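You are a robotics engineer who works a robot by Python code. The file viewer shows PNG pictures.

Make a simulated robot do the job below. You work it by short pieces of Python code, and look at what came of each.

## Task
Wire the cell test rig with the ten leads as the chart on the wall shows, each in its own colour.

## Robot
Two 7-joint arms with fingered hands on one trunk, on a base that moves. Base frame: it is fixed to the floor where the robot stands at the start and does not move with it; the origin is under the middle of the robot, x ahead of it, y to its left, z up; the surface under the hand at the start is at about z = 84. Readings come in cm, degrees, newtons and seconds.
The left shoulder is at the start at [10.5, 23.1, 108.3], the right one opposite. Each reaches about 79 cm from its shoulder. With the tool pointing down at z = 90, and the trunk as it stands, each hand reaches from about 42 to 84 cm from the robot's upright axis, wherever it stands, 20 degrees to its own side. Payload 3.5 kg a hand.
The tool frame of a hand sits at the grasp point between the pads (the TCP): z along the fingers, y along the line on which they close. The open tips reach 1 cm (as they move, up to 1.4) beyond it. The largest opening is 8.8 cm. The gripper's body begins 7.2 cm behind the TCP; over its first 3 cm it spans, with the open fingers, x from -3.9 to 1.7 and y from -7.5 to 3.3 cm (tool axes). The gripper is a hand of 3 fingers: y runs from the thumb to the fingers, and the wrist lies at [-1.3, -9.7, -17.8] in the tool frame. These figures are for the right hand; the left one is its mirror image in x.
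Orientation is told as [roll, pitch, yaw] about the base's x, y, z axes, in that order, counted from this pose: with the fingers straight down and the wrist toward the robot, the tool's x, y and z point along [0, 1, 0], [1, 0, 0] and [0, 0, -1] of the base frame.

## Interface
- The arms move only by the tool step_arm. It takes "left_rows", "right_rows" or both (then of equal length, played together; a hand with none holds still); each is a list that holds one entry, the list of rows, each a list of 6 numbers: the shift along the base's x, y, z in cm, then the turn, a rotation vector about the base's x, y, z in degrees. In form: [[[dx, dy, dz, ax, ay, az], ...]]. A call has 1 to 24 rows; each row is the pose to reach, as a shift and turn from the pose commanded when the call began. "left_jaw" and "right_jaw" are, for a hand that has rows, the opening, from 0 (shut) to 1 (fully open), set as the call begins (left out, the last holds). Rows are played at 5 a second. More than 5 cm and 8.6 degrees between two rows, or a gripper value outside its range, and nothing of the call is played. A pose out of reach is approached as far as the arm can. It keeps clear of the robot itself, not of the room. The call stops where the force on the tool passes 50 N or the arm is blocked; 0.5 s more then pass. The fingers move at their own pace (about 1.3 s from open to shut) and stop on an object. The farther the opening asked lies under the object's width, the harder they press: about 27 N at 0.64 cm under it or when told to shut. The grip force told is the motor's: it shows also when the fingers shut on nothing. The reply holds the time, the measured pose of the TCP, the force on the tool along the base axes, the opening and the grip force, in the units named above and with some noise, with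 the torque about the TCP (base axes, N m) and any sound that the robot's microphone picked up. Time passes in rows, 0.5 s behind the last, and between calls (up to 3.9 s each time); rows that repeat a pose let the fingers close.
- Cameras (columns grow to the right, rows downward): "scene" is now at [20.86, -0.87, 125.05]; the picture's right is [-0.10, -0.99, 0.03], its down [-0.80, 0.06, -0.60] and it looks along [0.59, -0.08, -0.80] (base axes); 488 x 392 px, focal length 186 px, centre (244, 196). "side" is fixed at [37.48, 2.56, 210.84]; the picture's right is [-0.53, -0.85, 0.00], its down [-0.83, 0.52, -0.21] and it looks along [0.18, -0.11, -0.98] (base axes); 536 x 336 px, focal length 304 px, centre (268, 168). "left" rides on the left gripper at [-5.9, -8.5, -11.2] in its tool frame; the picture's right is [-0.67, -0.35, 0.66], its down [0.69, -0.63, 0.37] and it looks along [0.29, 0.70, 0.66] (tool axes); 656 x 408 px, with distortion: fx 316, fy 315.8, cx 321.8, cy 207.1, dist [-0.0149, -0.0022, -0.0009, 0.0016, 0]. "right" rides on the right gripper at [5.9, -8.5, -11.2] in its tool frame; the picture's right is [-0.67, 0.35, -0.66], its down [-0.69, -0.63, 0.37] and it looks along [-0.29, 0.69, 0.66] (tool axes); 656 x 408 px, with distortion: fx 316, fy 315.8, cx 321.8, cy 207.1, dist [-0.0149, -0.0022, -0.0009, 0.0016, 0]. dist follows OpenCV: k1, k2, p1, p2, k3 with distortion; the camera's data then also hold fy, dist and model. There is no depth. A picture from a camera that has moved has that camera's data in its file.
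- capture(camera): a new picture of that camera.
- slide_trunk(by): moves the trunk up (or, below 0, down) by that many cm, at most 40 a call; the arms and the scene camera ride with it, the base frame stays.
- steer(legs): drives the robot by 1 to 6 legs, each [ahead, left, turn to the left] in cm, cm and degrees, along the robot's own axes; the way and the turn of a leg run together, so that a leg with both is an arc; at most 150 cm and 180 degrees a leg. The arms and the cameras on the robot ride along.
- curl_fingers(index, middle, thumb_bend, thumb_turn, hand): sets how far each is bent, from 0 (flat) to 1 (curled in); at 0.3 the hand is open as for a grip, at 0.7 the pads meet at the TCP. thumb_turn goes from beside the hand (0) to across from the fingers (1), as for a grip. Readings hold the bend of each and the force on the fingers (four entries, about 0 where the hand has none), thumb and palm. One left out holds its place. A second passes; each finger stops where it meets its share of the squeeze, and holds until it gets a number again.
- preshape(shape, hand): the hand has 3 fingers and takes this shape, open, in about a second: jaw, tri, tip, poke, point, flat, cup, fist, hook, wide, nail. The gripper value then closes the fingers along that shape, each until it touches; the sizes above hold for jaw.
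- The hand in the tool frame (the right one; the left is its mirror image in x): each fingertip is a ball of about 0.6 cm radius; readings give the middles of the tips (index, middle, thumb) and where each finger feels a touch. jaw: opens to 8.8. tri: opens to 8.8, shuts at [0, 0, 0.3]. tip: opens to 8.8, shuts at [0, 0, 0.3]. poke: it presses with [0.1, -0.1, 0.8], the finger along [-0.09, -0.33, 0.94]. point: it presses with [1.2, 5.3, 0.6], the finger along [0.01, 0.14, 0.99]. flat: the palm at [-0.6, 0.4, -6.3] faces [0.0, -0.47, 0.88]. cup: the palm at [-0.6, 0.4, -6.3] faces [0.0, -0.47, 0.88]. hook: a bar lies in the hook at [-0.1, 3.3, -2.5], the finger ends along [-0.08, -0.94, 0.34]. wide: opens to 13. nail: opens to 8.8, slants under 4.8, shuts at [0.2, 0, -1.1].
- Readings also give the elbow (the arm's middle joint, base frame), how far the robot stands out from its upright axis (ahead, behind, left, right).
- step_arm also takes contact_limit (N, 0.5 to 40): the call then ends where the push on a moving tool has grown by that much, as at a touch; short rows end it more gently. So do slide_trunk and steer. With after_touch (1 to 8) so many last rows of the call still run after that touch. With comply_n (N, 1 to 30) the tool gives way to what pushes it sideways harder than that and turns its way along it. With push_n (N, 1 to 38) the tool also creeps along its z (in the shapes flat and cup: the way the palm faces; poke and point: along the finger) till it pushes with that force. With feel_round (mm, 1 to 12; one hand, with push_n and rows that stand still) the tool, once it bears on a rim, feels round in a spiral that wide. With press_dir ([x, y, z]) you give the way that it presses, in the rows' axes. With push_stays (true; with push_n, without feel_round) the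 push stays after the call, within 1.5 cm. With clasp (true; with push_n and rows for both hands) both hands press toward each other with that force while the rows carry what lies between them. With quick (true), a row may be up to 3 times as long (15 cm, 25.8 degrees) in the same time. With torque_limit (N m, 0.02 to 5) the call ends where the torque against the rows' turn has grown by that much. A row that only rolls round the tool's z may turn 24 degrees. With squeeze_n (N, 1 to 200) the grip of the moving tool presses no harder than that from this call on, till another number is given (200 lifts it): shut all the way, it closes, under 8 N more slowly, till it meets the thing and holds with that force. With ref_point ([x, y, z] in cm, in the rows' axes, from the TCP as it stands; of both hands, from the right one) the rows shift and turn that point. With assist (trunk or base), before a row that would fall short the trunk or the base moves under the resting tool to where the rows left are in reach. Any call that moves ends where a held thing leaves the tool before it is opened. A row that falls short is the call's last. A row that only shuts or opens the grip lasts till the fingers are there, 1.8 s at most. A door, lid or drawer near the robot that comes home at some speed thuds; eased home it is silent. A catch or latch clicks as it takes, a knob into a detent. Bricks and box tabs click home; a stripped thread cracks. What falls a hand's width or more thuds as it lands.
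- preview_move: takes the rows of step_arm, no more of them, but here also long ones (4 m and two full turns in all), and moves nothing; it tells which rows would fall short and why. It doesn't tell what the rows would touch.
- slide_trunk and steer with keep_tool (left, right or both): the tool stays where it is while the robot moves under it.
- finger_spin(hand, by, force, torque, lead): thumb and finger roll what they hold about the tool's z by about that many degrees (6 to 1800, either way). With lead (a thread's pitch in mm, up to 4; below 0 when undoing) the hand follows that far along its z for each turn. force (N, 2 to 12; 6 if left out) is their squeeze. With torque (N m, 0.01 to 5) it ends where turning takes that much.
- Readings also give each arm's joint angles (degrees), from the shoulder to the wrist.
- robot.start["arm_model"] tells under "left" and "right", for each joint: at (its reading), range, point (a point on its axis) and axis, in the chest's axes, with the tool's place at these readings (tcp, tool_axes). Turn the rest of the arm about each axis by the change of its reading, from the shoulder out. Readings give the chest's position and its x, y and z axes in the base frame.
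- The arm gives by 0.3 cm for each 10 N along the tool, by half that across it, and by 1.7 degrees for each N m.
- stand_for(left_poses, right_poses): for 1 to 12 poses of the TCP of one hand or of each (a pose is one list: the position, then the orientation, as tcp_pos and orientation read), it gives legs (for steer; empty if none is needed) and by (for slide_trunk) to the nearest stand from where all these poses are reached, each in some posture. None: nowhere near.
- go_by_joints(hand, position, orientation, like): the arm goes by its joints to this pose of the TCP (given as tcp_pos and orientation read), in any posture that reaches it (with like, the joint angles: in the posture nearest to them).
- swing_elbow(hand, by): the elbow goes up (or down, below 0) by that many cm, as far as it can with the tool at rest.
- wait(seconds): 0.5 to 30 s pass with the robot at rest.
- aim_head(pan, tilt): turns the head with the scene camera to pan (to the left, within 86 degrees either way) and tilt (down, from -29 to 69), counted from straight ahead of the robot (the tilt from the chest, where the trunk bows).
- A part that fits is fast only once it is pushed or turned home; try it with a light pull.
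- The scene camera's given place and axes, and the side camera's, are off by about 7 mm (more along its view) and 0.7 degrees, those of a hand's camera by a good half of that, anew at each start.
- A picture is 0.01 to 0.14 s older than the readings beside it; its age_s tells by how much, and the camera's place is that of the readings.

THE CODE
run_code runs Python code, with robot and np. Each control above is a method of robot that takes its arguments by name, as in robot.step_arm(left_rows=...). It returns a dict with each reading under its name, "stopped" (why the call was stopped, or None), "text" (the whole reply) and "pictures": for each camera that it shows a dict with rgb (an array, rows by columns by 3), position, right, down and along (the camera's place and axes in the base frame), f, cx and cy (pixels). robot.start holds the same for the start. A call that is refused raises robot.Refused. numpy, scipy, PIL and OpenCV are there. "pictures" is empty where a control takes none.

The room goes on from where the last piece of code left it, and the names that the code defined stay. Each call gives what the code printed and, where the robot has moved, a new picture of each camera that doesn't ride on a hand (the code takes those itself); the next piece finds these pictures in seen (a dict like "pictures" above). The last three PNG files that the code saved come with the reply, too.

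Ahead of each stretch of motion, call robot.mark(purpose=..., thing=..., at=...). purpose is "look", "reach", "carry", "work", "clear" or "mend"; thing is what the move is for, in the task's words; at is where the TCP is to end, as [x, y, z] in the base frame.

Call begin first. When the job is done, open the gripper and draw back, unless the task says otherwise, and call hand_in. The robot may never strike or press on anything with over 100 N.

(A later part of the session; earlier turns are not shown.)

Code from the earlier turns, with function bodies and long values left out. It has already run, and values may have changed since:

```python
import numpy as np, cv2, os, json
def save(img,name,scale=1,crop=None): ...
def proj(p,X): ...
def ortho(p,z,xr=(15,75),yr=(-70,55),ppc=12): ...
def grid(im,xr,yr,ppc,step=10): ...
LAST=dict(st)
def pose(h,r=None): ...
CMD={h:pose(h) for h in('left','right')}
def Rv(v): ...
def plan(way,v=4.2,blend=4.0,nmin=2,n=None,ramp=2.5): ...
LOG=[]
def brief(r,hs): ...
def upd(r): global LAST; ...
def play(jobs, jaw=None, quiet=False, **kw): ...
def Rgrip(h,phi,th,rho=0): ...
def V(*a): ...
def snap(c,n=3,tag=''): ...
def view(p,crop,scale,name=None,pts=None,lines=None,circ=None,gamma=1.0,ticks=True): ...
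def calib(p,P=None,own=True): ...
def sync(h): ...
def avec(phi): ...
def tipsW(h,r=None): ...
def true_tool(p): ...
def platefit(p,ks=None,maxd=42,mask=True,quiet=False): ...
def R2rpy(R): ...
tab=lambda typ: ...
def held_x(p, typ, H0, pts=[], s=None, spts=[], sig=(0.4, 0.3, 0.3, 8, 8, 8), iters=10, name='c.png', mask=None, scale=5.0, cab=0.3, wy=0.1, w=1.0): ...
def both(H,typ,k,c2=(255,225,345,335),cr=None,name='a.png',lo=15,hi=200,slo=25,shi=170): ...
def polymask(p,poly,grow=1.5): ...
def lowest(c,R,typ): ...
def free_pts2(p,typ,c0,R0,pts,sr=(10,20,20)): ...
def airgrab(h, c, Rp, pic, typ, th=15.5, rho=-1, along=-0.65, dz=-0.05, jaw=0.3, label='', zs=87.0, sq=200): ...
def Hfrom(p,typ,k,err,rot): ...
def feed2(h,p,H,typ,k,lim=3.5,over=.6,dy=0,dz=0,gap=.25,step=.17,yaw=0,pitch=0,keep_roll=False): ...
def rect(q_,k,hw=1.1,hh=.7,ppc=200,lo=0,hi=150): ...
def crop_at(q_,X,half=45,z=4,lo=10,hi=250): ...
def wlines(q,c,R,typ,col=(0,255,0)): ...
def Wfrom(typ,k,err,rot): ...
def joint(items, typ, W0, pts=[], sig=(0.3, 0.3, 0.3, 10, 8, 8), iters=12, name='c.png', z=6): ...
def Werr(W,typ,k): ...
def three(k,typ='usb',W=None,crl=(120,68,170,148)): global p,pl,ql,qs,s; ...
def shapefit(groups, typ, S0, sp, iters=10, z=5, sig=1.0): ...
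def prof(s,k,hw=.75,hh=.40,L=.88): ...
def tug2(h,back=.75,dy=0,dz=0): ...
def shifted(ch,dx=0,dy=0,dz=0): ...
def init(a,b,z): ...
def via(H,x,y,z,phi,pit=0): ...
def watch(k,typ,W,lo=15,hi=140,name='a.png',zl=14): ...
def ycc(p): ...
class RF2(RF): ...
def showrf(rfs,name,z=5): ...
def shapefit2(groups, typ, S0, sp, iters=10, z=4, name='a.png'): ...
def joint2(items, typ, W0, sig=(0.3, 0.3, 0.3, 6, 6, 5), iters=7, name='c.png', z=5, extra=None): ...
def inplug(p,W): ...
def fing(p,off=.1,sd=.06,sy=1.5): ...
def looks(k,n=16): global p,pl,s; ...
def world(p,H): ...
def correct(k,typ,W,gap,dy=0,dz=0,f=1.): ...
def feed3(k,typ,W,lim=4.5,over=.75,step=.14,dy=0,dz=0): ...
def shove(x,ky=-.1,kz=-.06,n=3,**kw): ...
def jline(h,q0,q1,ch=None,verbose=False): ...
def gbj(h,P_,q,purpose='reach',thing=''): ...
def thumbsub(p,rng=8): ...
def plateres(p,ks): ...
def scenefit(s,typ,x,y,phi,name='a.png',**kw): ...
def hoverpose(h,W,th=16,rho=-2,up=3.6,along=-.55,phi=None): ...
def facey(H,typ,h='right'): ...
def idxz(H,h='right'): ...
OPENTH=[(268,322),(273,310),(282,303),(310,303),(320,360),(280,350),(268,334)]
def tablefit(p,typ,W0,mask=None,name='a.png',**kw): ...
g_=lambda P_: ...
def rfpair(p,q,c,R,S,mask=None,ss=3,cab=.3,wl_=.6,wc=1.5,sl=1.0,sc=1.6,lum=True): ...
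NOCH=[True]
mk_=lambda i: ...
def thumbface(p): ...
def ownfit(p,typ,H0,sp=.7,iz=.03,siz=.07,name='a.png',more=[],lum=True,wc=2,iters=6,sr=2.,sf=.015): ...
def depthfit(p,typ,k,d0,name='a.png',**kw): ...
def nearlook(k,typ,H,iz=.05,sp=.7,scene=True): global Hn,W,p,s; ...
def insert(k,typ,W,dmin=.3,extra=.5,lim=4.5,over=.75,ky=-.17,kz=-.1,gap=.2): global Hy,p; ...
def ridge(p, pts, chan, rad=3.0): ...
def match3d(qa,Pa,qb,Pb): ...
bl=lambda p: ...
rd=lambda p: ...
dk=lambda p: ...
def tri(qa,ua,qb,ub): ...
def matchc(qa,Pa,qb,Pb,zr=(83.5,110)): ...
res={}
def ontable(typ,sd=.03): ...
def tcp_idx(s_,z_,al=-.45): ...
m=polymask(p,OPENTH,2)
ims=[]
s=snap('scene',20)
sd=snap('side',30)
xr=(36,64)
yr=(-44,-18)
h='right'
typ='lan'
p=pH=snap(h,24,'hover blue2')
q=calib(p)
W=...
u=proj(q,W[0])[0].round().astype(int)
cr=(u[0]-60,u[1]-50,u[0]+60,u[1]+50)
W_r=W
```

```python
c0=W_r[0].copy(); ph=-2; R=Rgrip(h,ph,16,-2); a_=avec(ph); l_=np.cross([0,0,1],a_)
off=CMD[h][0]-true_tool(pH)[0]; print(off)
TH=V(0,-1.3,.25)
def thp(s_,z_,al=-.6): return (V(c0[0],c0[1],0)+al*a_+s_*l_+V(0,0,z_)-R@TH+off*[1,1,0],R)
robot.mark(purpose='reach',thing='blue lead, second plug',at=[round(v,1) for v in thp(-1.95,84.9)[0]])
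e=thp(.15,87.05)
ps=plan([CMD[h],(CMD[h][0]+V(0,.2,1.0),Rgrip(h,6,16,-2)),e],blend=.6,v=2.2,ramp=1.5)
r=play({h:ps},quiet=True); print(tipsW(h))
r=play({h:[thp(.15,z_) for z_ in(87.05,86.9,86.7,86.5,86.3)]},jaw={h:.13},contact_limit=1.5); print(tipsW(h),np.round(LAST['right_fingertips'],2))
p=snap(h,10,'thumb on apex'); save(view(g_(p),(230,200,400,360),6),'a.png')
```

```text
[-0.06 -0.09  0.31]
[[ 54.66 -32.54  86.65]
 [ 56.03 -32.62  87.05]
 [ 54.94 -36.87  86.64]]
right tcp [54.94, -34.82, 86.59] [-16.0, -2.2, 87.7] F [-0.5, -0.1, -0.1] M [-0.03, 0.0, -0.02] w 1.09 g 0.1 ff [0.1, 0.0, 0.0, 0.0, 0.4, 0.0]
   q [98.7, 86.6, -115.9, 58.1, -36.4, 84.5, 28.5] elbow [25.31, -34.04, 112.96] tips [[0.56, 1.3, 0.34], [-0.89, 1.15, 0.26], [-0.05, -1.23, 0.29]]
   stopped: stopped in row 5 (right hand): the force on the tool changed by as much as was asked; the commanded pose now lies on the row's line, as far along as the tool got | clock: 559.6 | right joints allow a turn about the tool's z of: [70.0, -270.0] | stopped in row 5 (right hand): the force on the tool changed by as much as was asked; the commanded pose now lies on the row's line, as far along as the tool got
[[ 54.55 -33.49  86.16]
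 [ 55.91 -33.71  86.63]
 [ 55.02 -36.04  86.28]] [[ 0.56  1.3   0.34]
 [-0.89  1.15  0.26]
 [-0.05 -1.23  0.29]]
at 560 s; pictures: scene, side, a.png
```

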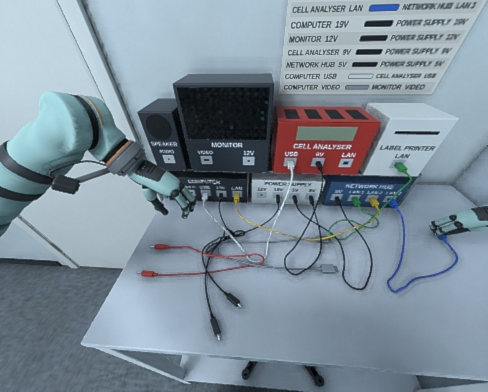

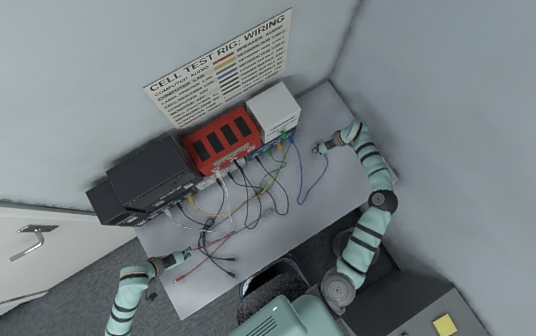

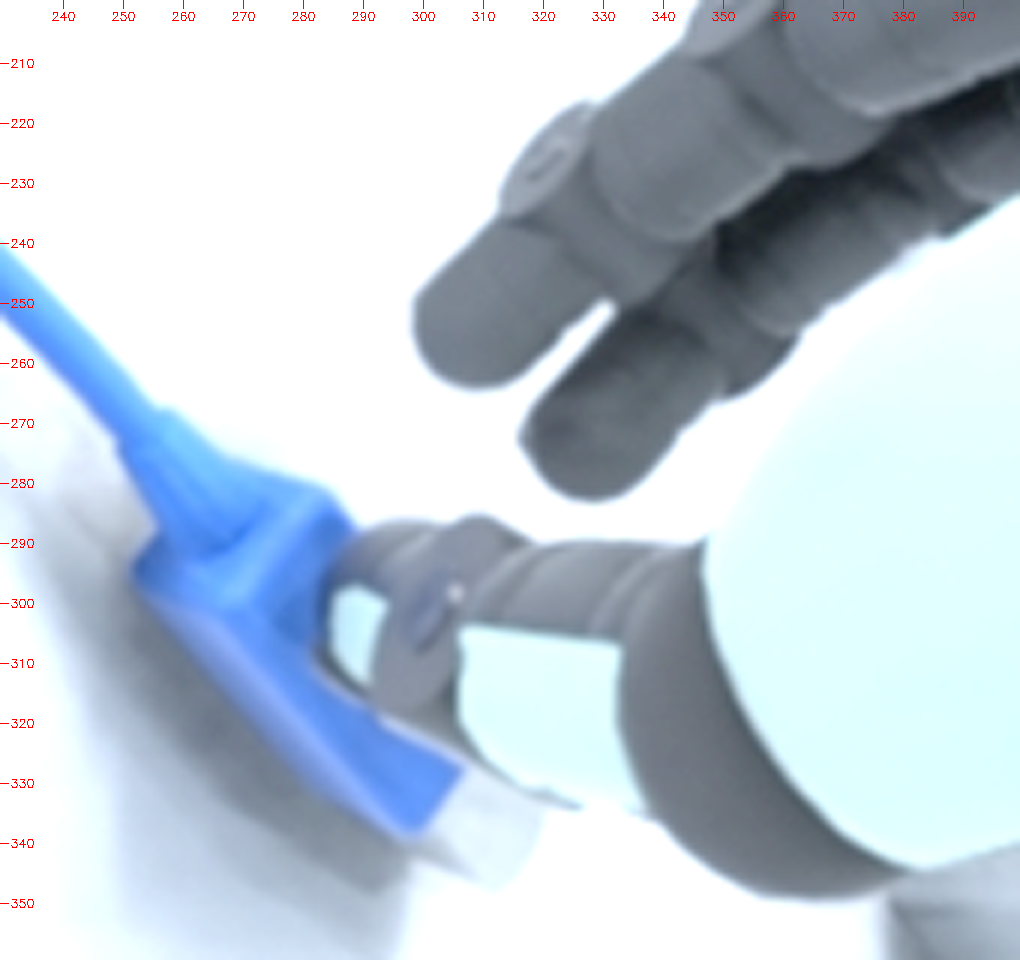

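```python
platefit(p); q=calib(p)
TM=[(284,300),(287,290),(295,284),(312,283),(322,288),(350,288),(350,345),(325,336),(305,327),(290,318),(283,310)]
W=joint2([(p,polymask(p,TM,2),dict(sl=1,wl_=.4,wc=2))],'lan',(W_r[0]+V(0,0,-.05),W_r[1]),sig=(.4,.4,.3,15,3,6),name='a.png')
print(W[0],R2rpy(W[1])); t,Rt=true_tool(p); print(np.array(LAST['right_fingertips'])@Rt.T+t)
cr=(235,255,335,355); save(np.hstack([view(g_(p),cr,8,lines=wlines(q,*W,typ)),view(g_(p),cr,8)]),'b.png')
```

```text
true-reading [-0.07  0.17  0.08] rot [ 0.01 -0.01 -0.07] {'anL': (20, 0.29), 'prL': (6, 0.1)}
change [-0.29 -0.25  0.21 -4.04 -0.45  2.79] +- [0.02 0.02 0.   0.35 0.13 0.29] tip sd [0.02 0.01] rms [7.0, 2.7]
[ 55.31 -35.92  85.35] [-56.94   2.93  -0.04]
[[ 54.48 -33.32  86.24]
 [ 55.84 -33.54  86.71]
 [ 54.95 -35.87  86.36]]
at 560 s; pictures: a.png, b.png
```

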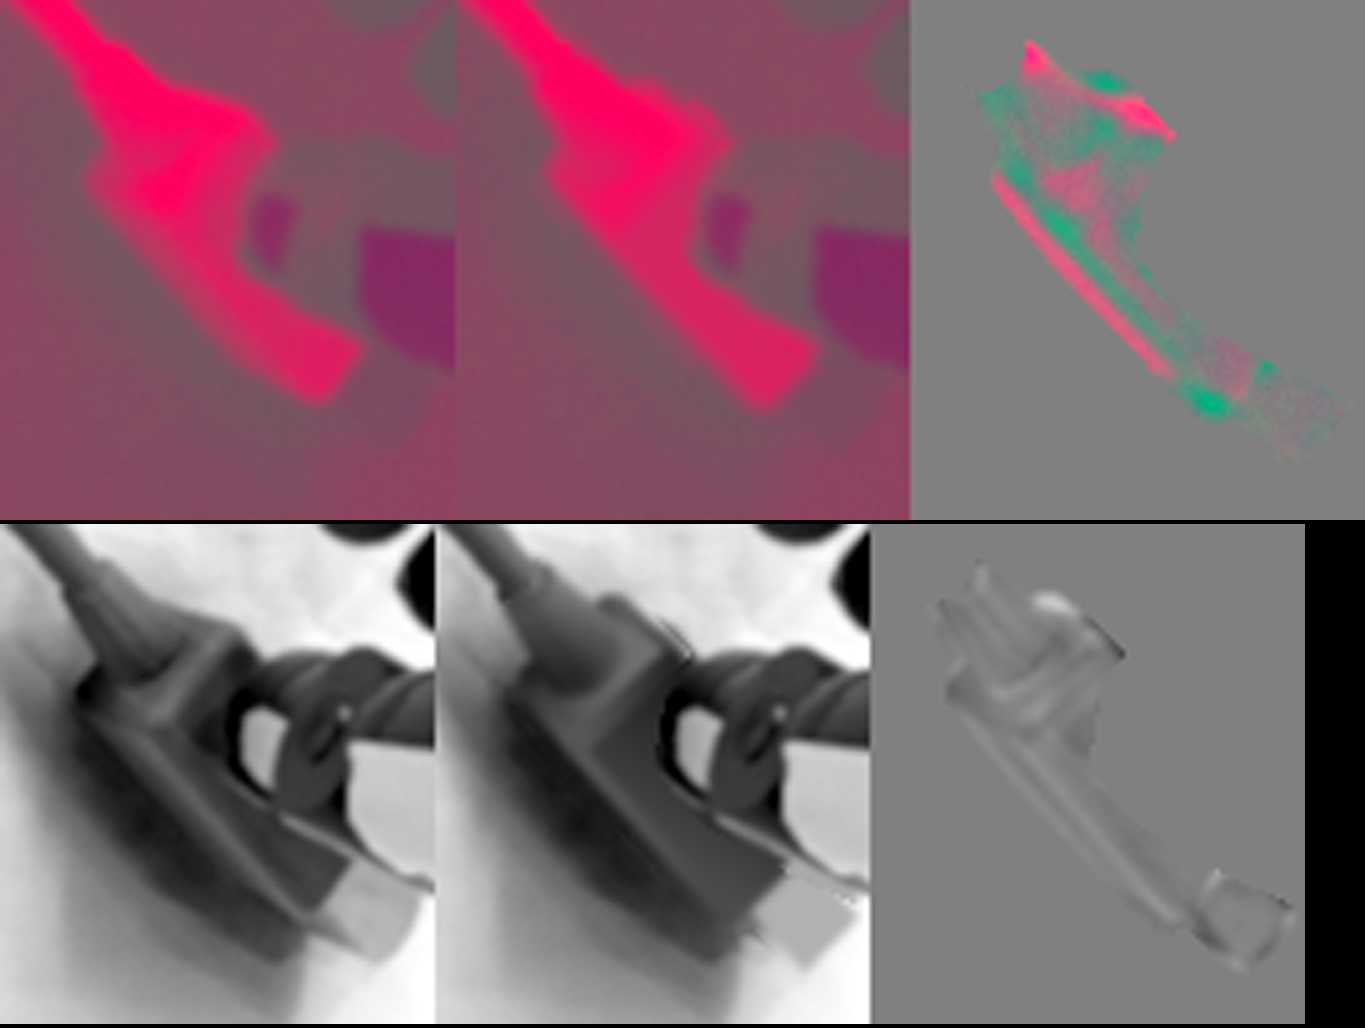

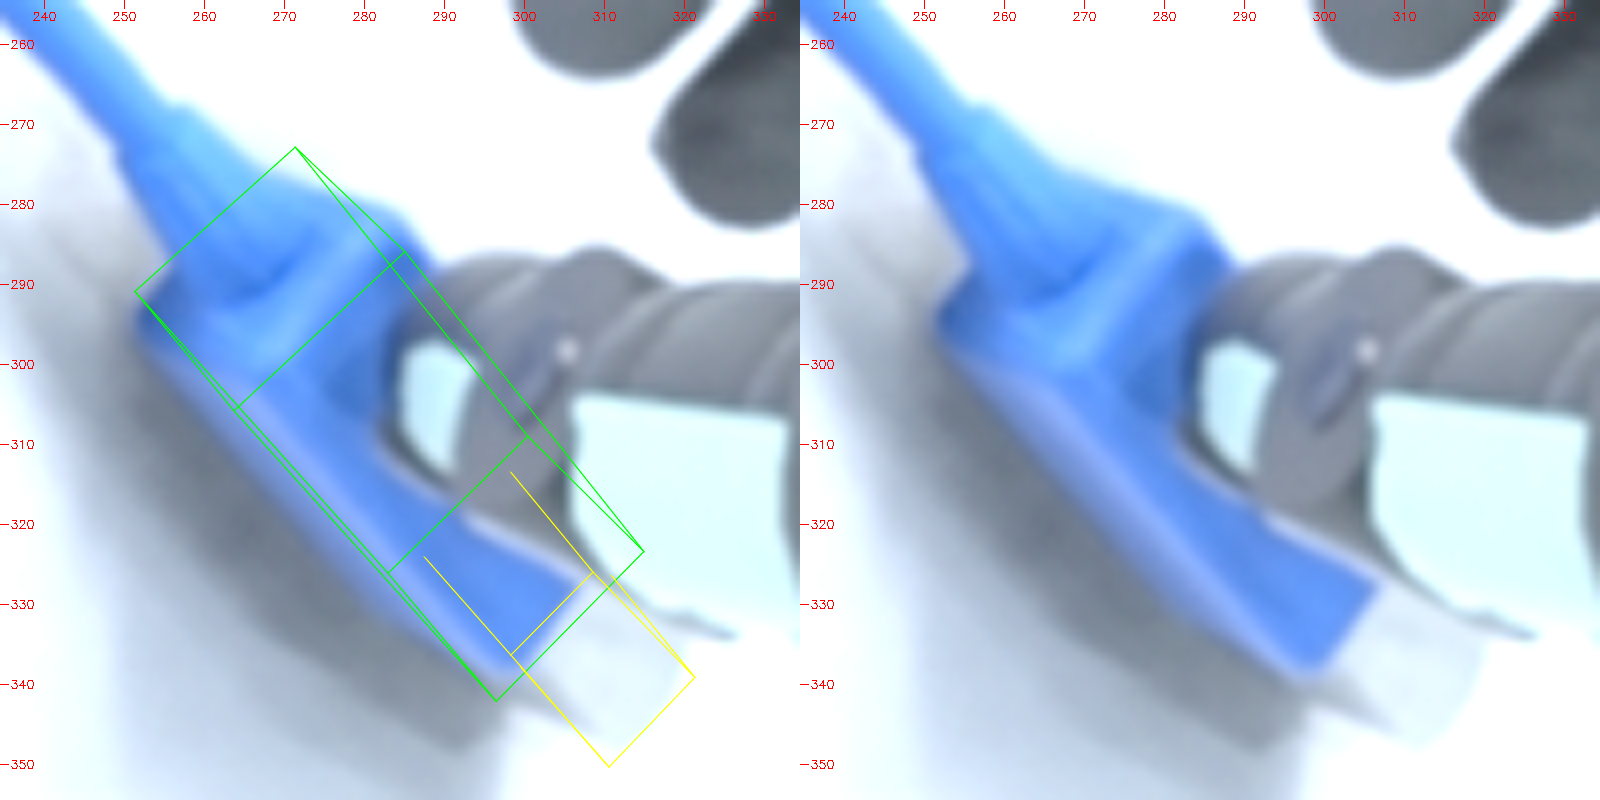

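```python
W=joint2([(p,polymask(p,TM,2),dict(sl=1,wl_=.4,wc=2))],'lan',(V(55.55,-35.65,85.0),Rv([0,0,-1])@Rv([-78,0,0])),sig=(.4,.4,.4,15,2,6),name='a.png',extra=ontable('lan'))
print(W[0],R2rpy(W[1]))
cr=(235,255,335,355); save(np.hstack([view(g_(p),cr,8,lines=wlines(q,*W,typ)),view(g_(p),cr,8)]),'b.png')
```

```text
change [-0.02 -0.09 -0.09  6.52  2.09 -0.19] +- [0.01 0.02 0.01 0.38 0.11 0.24] tip sd [0.01 0.01] rms [3.6, 1.6]
[ 55.53 -35.76  85.06] [-71.49   0.37  -3.06]
at 560 s; pictures: a.png, b.png
```

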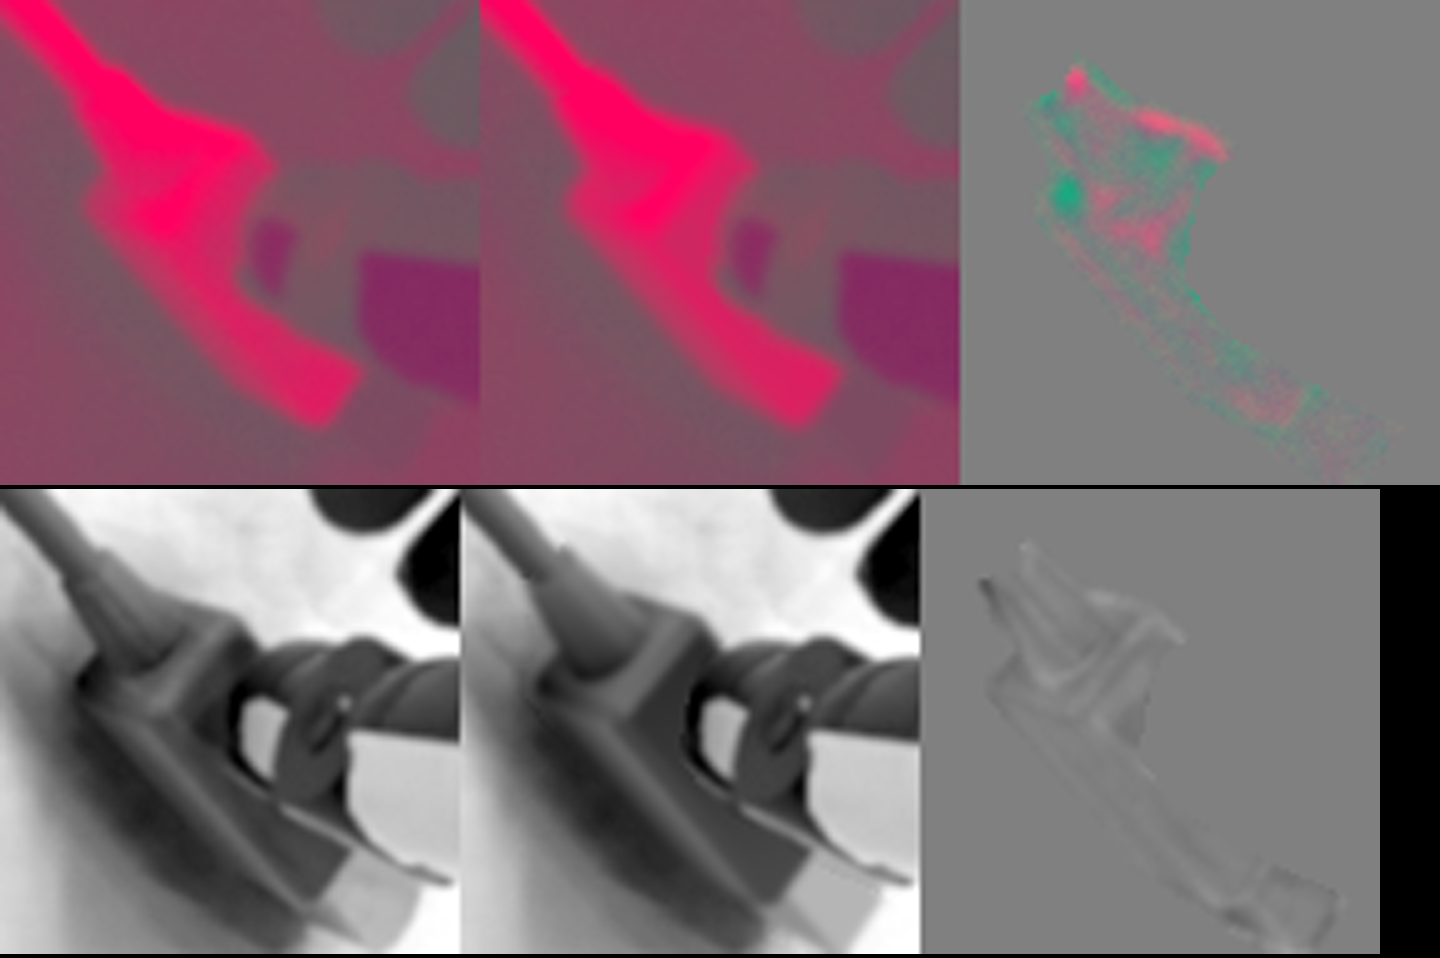

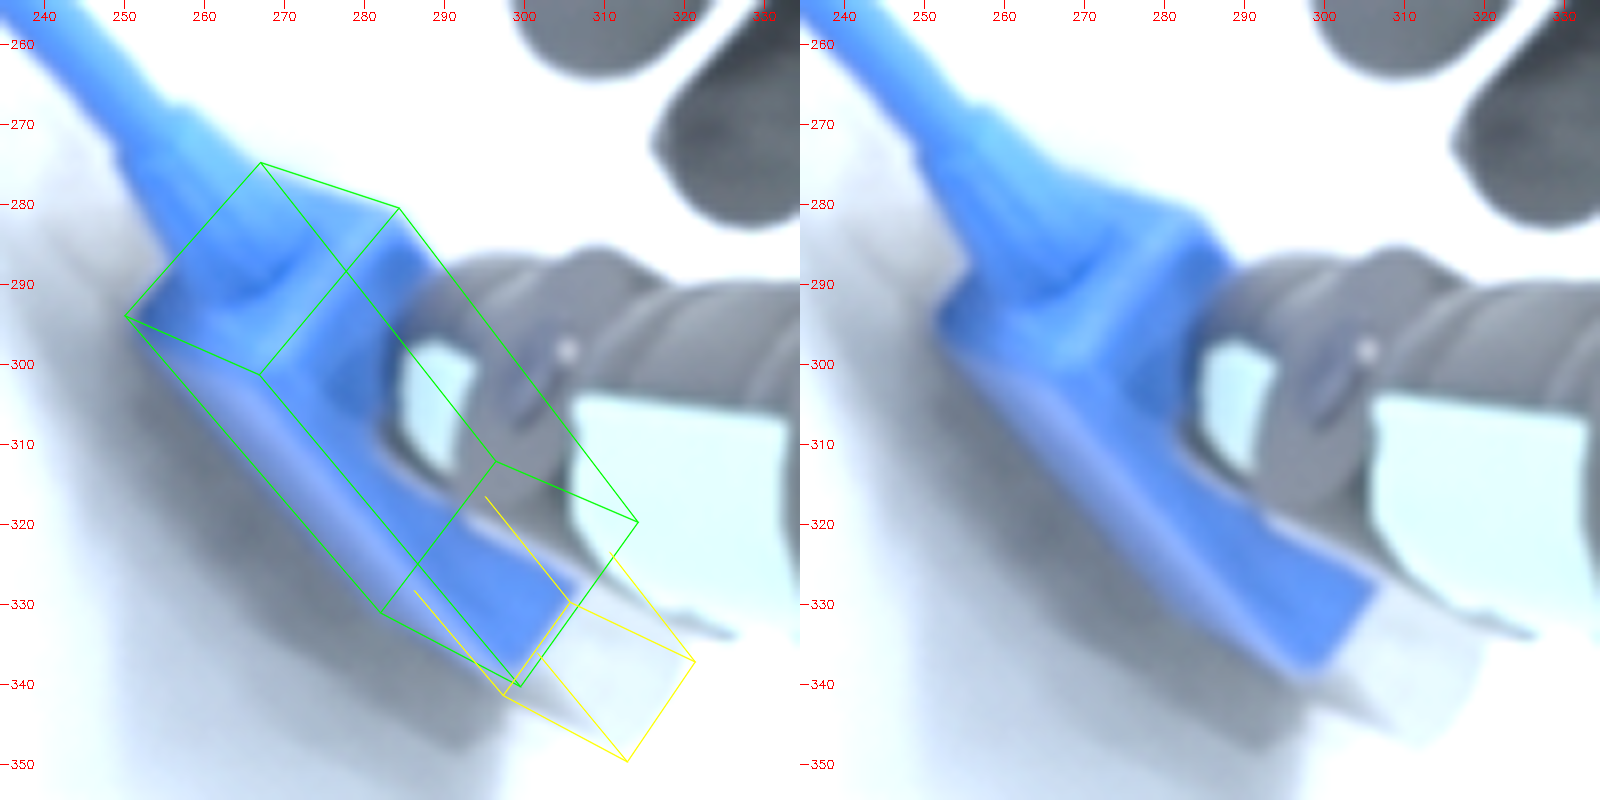

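```python
def rollpath(psi0,tang,r=.56,hw=.7175,hh=.62,rho=.125,n=200):
    # plug roll psi (deg, negative), thumb on the narrow face at 'tang' towards the apex; returns (psi, thumb s, thumb z, centre s)
    out=[]; beta=0; u=tang; ps_=np.linspace(psi0,0,n); d=np.radians(ps_[1]-ps_[0]); piv=0
    for a in ps_:
        ca,sa=np.cos(np.radians(a)),np.sin(np.radians(a)); M=np.array([[ca,-sa],[sa,ca]])
        cen=np.array([piv,rho])-M@np.array([hw-rho,-(hh-rho)])
        loc=np.array([-(hw-rho),u])+(rho+r)*np.array([-np.cos(beta),np.sin(beta)])
        out.append([a,*(cen+M@loc),cen[0]]); piv-=rho*d
        if u<hh-rho: u+=r*d
        else: beta+=r/(r+rho)*d
    return np.array(out)
rp=rollpath(-71.5,.28); rp[:,1:]-=[rp[0,1],rp[0,2],rp[0,1]]; print(rp[::22].round(2))
sync(h); c=CMD[h]
robot.mark(purpose='work',thing='blue lead, second plug (roll it flat)',at=[round(v,1) for v in c[0]+rp[-1,1]*l_+V(0,0,rp[-1,2])])
idx=np.linspace(0,len(rp)-1,11).astype(int)
ps=[(c[0]+rp[i,1]*l_+V(0,0,rp[i,2]-.06),c[1]) for i in idx]
r=play({h:ps},push_n=2.5,press_dir=[0,0,-1]); print(tipsW(h))
p=snap(h,10,'rolled'); save(view(g_(p),(230,200,400,360),6),'a.png')
```

```text
[[-71.5    0.     0.     0.14]
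 [-63.6   -0.23   0.03   0.02]
 [-55.69  -0.46   0.05  -0.1 ]
 [-47.79  -0.7    0.04  -0.22]
 [-39.88  -0.95   0.01  -0.35]
 [-31.98  -1.18  -0.06  -0.47]
 [-24.07  -1.41  -0.15  -0.58]
 [-16.17  -1.62  -0.27  -0.69]
 [ -8.26  -1.82  -0.41  -0.79]
 [ -0.36  -2.    -0.58  -0.89]]
right tcp [54.88, -36.55, 85.72] [-16.3, -2.3, 87.8] F [0.1, 3.9, 4.6] M [0.05, 0.06, 0.02] w 1.15 g 0.1 ff [3.8, 1.0, 0.1, 0.0, 0.8, 0.0]
   q [94.7, 84.1, -115.3, 50.9, -35.5, 89.4, 23.0] elbow [26.38, -34.07, 111.79] tips [[0.44, 1.27, 0.43], [-0.91, 1.17, 0.41], [-0.05, -1.23, 0.29]]
   stopped: None | clock: 562.5 | right joints allow a turn about the tool's z of: [80.0, -360.0]
[[ 54.63 -35.25  85.24]
 [ 55.91 -35.41  85.63]
 [ 54.96 -37.77  85.41]]
at 562 s; pictures: scene, side, a.png
```

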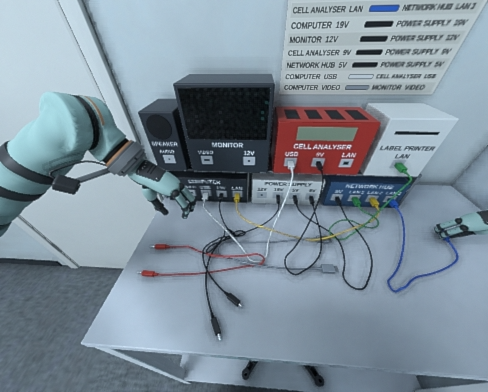

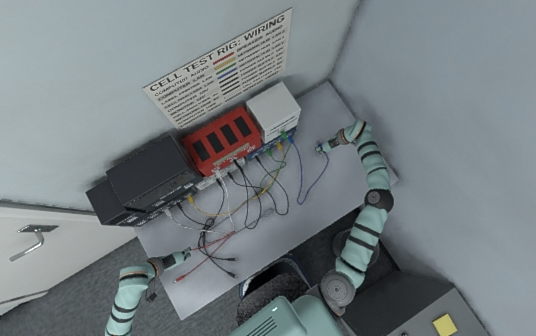

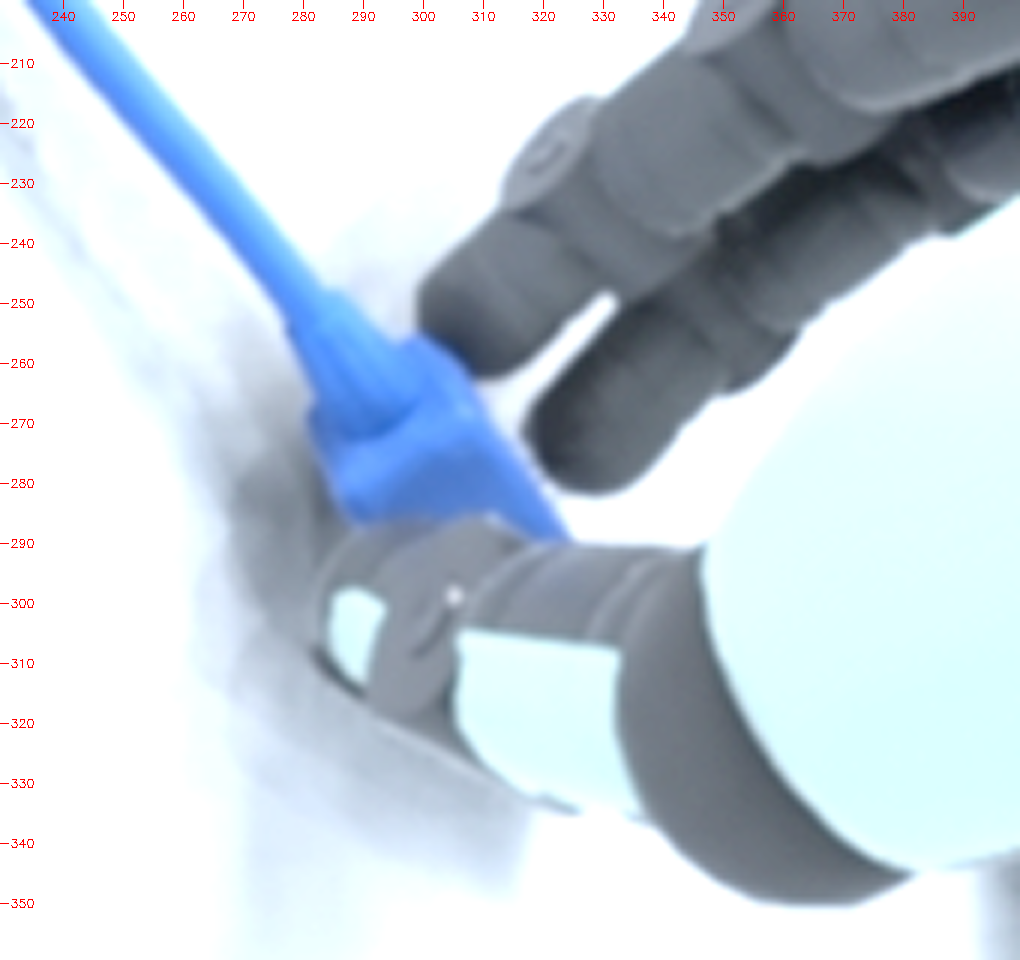

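```python
platefit(p); q=calib(p)
TM2=[(281,305),(283,295),(290,285),(312,283),(322,288),(350,288),(350,345),(325,336),(305,327),(290,318)]
for r0 in(-10,-45):
    W=joint2([(p,polymask(p,TM2,2),dict(sl=1,wl_=.4,wc=2))],'lan',(V(55.5,-36.4,84.95),Rv([0,0,-3])@Rv([r0,0,0])),sig=(.4,.4,.4,20,2,6),name='a.png' if r0==-10 else 'c.png',extra=ontable('lan'))
    print(W[0],R2rpy(W[1]))
t,Rt=true_tool(p); print(np.array(LAST['right_fingertips'])@Rt.T+t)
```

```text
true-reading [-0.04  0.07  0.05] rot [ 0.02 -0.07 -0.01] {'anL': (20, 0.3), 'prL': (12, 0.21), 'h5': (3, 0.21)}
change [ 0.2   0.02 -0.14 -0.82  1.87 -4.33] +- [0.02 0.02 0.01 0.77 0.4  0.52] tip sd [0.03 0.02] rms [9.6, 3.6]
[ 55.7  -36.42  84.81] [-10.87   1.05  -7.6 ]
change [ 0.13 -0.16  0.07  3.12 -0.12 -3.01] +- [0.02 0.03 0.01 0.44 0.18 0.57] tip sd [0.05 0.01] rms [3.7, 2.0]
[ 55.63 -36.47  85.11] [-41.84  -2.15  -5.11]
[[ 54.59 -35.18  85.29]
 [ 55.87 -35.35  85.68]
 [ 54.93 -37.7   85.46]]
at 562 s; pictures: a.png, c.png
```

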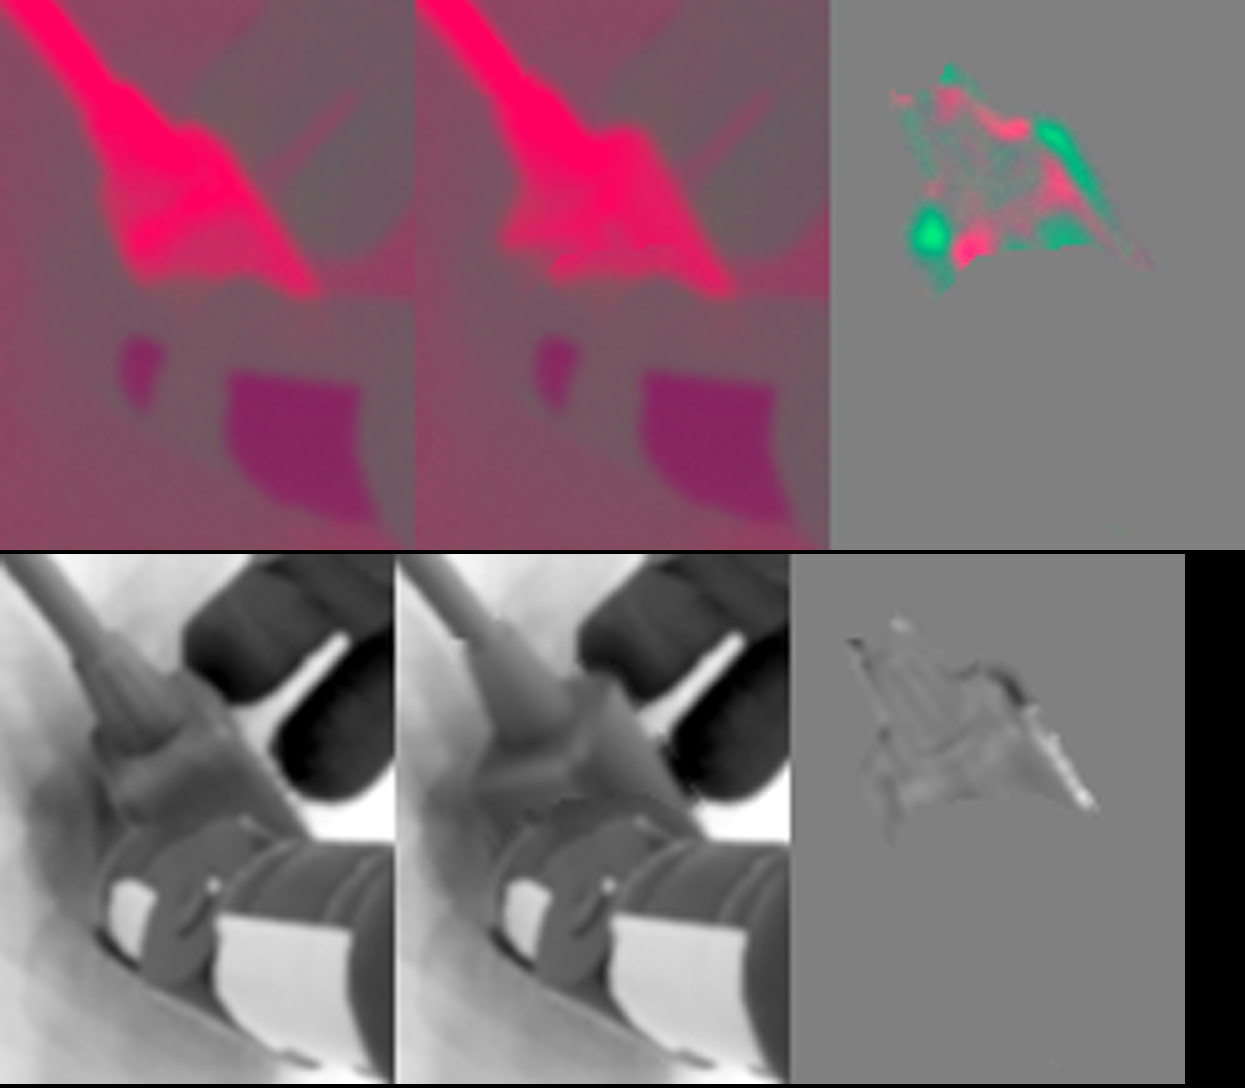

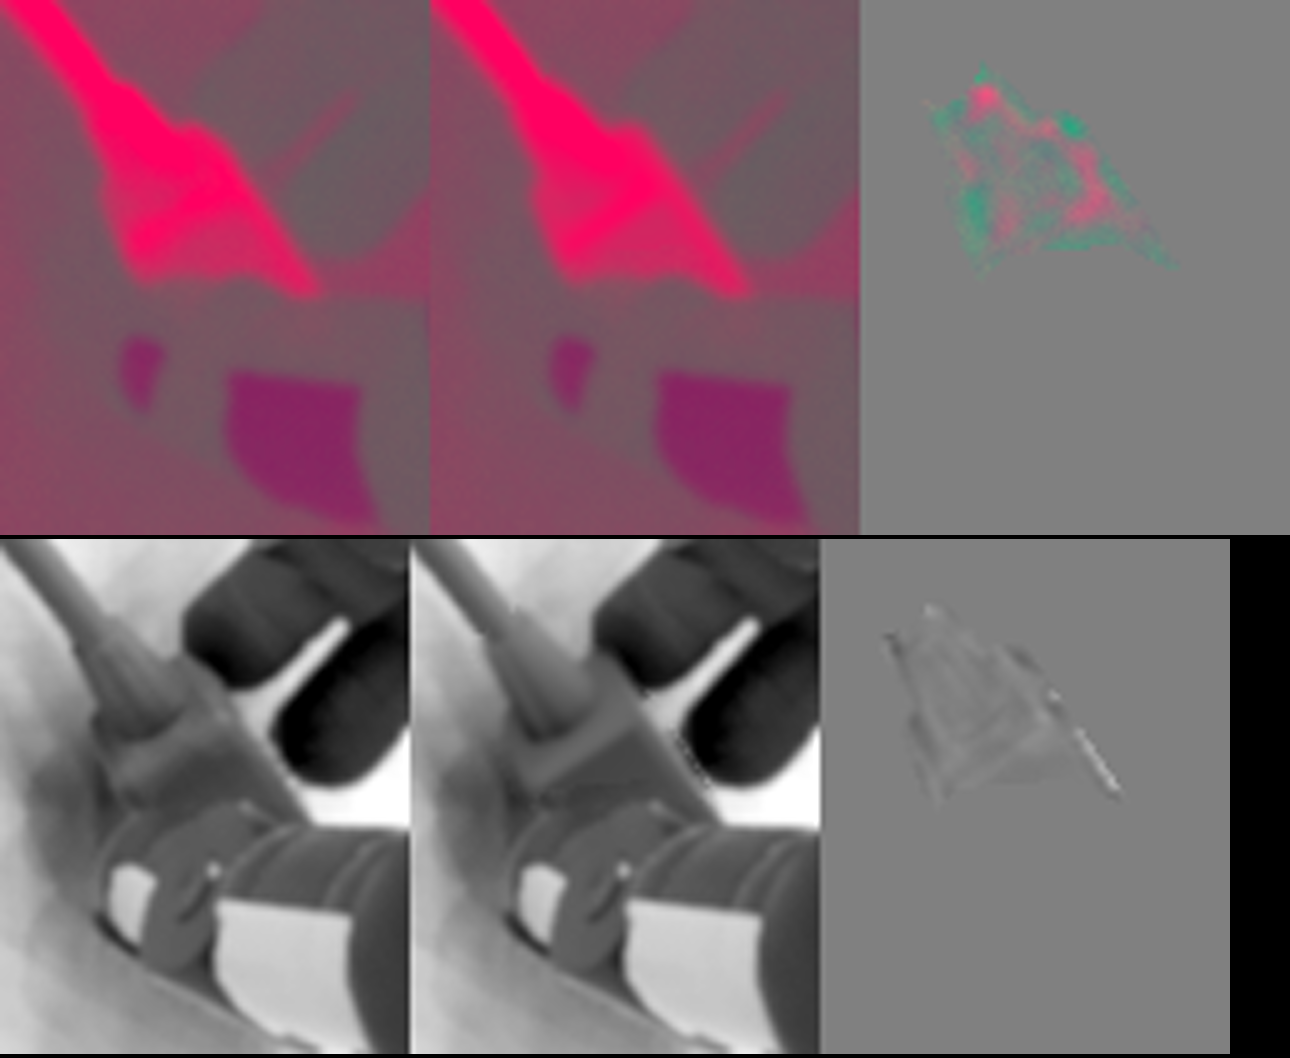

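```python
def rollpathL(psi0,u,beta,r=.56,hw=.7175,hh=.62,rho=.125,n=200):
    out=[]; ps_=np.linspace(psi0,0,n); d=np.radians(ps_[1]-ps_[0]); piv=0; beta=np.radians(beta)
    for a in ps_:
        ca,sa=np.cos(np.radians(a)),np.sin(np.radians(a)); M=np.array([[ca,-sa],[sa,ca]])
        cen=np.array([piv,rho])-M@np.array([hw-rho,-(hh-rho)])
        loc=np.array([u,hh-rho])+(rho+r)*np.array([np.sin(beta),np.cos(beta)])
        out.append([a,*(cen+M@loc),cen[0]]); piv-=rho*d
        if u<hw-rho: u+=r*d
        else: beta+=r/(r+rho)*d
    o=np.array(out); o[:,1:]-=[o[0,1],o[0,2],o[0,1]]; return o
ri=rollpathL(-42,.47,0); rm=rollpathL(-42,.5925,22); print(np.c_[ri[::22,:3],rm[::22,1:3]].round(2))
c=CMD[h]; rp=(ri+rm)/2
robot.mark(purpose='mend',thing='blue lead, second plug (roll it flat)',at=[round(v,1) for v in c[0]+rp[-1,1]*l_+V(0,0,rp[-1,2])])
ps=[(c[0]+rp[i,1]*l_+V(0,0,rp[i,2]),c[1]) for i in(25,50,75,100)]
r=play({h:ps}); print(tipsW(h))
p=snap(h,10,'rolled'); save(view(g_(p),(260,220,370,330),8),'a.png')
```

```text
[[-42.     0.     0.     0.     0.  ]
 [-37.36  -0.08   0.05  -0.08   0.06]
 [-32.71  -0.17   0.1   -0.16   0.12]
 [-28.07  -0.26   0.14  -0.24   0.16]
 [-23.43  -0.35   0.18  -0.33   0.21]
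 [-18.78  -0.45   0.22  -0.42   0.25]
 [-14.14  -0.54   0.25  -0.51   0.28]
 [ -9.5   -0.64   0.27  -0.6    0.3 ]
 [ -4.85  -0.74   0.28  -0.7    0.32]
 [ -0.21  -0.84   0.29  -0.8    0.33]]
right tcp [54.79, -36.99, 85.8] [-16.2, -2.2, 87.8] F [0.7, 1.6, 2.3] M [0.04, 0.03, -0.03] w 1.07 g 0.1 ff [2.8, 0.0, 0.1, 0.1, 1.2, 0.0]
   q [94.5, 83.8, -115.3, 49.6, -35.8, 90.6, 22.2] elbow [26.49, -34.07, 112.06] tips [[0.37, 1.09, 0.44], [-0.91, 1.17, 0.41], [-0.04, -1.29, 0.26]]
   stopped: None | clock: 563.5 | right joints allow a turn about the tool's z of: [80.0, -360.0]
[[ 54.6  -35.87  85.32]
 [ 55.82 -35.85  85.71]
 [ 54.85 -38.27  85.51]]
at 564 s; pictures: scene, side, a.png
```

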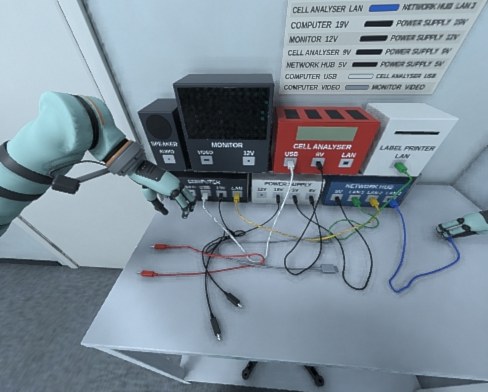

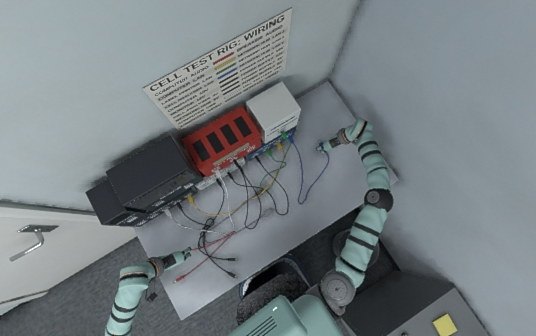

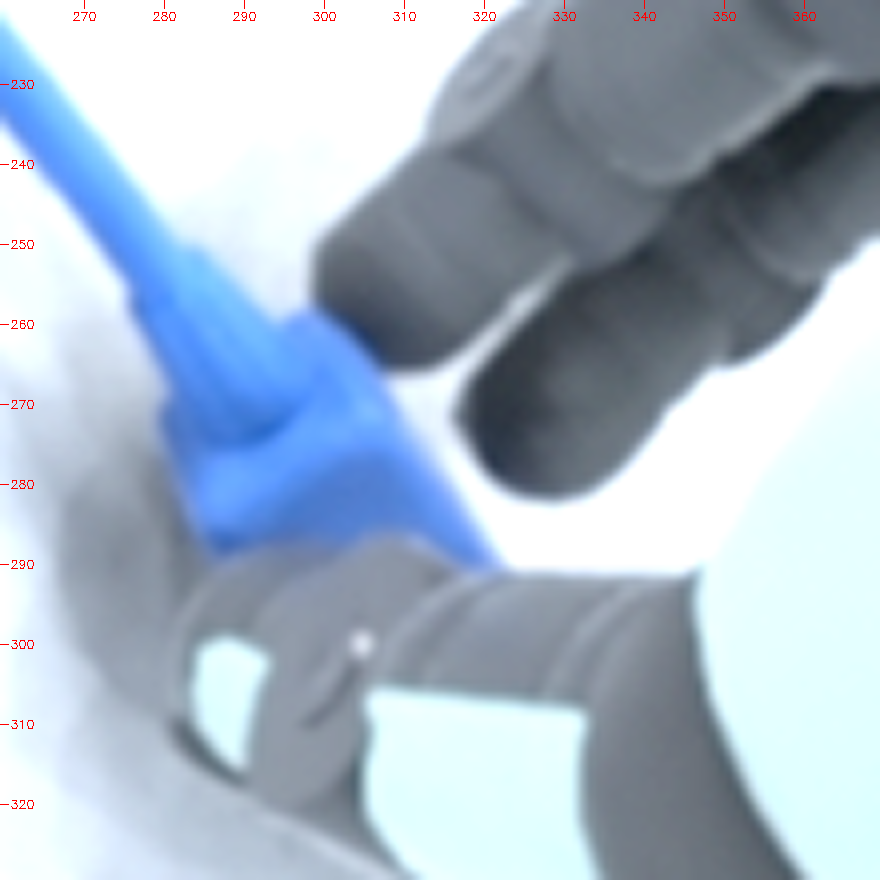

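```python
D=[(r['right_bend'],r['right_fingertips'],r['right_gripper_force']) for r in LOG if 'right_bend' in r and r.get('right_shape')=='jaw']
print(LAST['right_bend'],LAST['right_shape'],LAST['right_fingertips'])
B=np.array([list(d[0].values()) if isinstance(d[0],dict) else d[0] for d in D]); T=np.array([d[1] for d in D]); print(B.shape)
for j in range(3):
    ok=(B[:,j]>.5)&(B[:,j]<.72); c_=np.polyfit(B[ok,j],T[ok,j,1],1); print(j,c_,np.polyval(c_,[.55,.6,.65,.7]).round(2),np.polyfit(B[ok,j],T[ok,j,2],1))
platefit(p); q=calib(p)
TM2=[(280,305),(282,295),(290,286),(312,284),(322,289),(350,289),(350,345),(325,336),(305,327),(290,318)]
W=joint2([(p,polymask(p,TM2,2),dict(sl=1,wl_=.4,wc=2))],'lan',(V(55.55,-37.05,85.1),Rv([0,0,-3])@Rv([-42,0,0])),sig=(.4,.4,.4,20,2,6),name='a.png',extra=ontable('lan'))
print(W[0],R2rpy(W[1])); t,Rt=true_tool(p); Tw=np.array(LAST['right_fingertips'])@Rt.T+t; print(Tw,(Tw-W[0])@W[1])
```

```text
[0.65, 0.64, 0.65, 1.0] jaw [[0.37, 1.09, 0.44], [-0.91, 1.17, 0.41], [-0.04, -1.29, 0.26]]
(200, 4)
0 [-12.03   8.87] [2.25 1.65 1.05 0.45] [0.11 0.27]
1 [-12.15   8.97] [2.28 1.68 1.07 0.46] [0.02 0.33]
2 [ 14.54 -10.46] [-2.47 -1.74 -1.02 -0.29] [-0.33  0.44]
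true-reading [0.   0.05 0.02] rot [-0.03 -0.07  0.05] {'anL': (20, 0.31), 'prL': (13, 0.17), 'h5': (4, 0.27)}
change [ 0.1   0.03 -0.02 -0.6   0.81 -2.25] +- [0.01 0.03 0.01 0.43 0.17 0.66] tip sd [0.05 0.01] rms [3.5, 1.7]
[ 55.65 -37.05  85.06] [-42.58  -0.92  -5.21]
[[ 54.6  -35.82  85.34]
 [ 55.83 -35.8   85.72]
 [ 54.85 -38.22  85.53]] [[-1.15  0.64  0.98]
 [ 0.07  0.48  1.34]
 [-0.68 -1.24 -0.48]]
at 564 s; pictures: a.png
```

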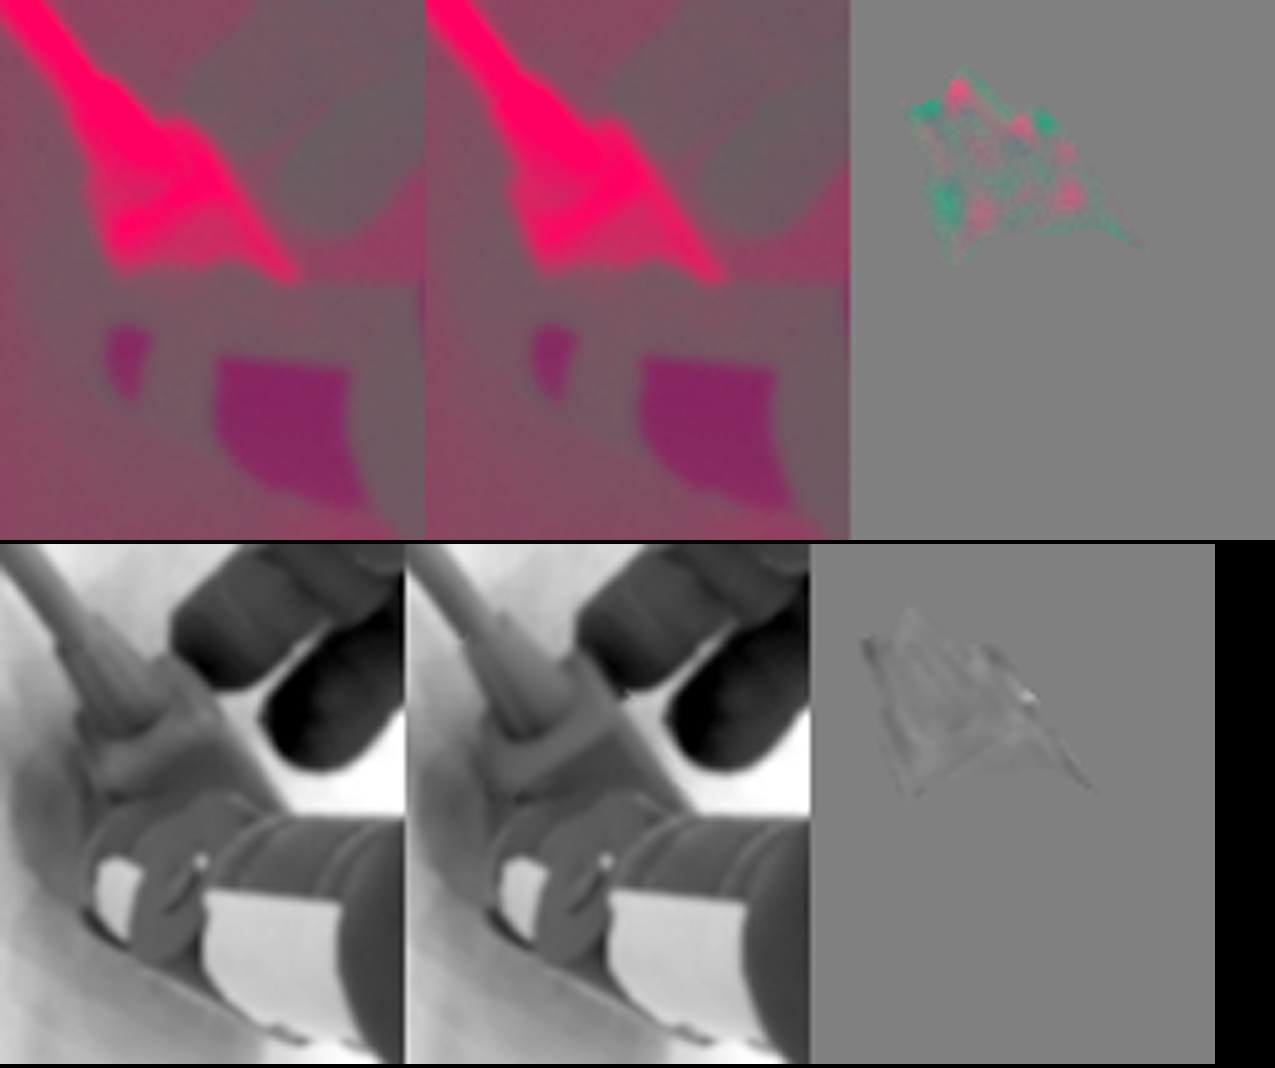

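```python
r=upd(robot.curl_fingers(index=.585,middle=.685,hand=h)); brief(r,[h]); print(r['right_bend'])
p=snap(h,10,'middle on'); save(view(g_(p),(260,220,370,330),8),'a.png')
t,Rt=pose(h); Tw=np.array(LAST['right_fingertips'])@Rt.T+t; print(Tw,(Tw-W[0])@W[1])
```

```text
right tcp [54.78, -37.02, 85.83] [-16.2, -2.1, 87.8] F [-0.6, 0.1, 2.7] M [0.03, 0.0, 0.01] w 1.94 g 2.8 ff [0.0, 3.4, 0.1, 0.0, 1.7, 0.0]
   q [94.5, 83.9, -115.3, 49.7, -35.8, 90.5, 22.2] elbow [26.5, -33.69, 111.6] tips [[0.4, 1.79, 0.4], [-0.92, 0.51, 0.24], [-0.03, -1.55, 0.3]]
   stopped: None | clock: 564.6
[0.58, 0.71, 0.64, 1.0]
[[ 54.58 -35.2   85.4 ]
 [ 55.75 -36.55  85.87]
 [ 54.83 -38.56  85.49]] [[-1.23  1.04  1.44]
 [ 0.07 -0.17  0.94]
 [-0.67 -1.46 -0.75]]
at 565 s; pictures: scene, side, a.png
```

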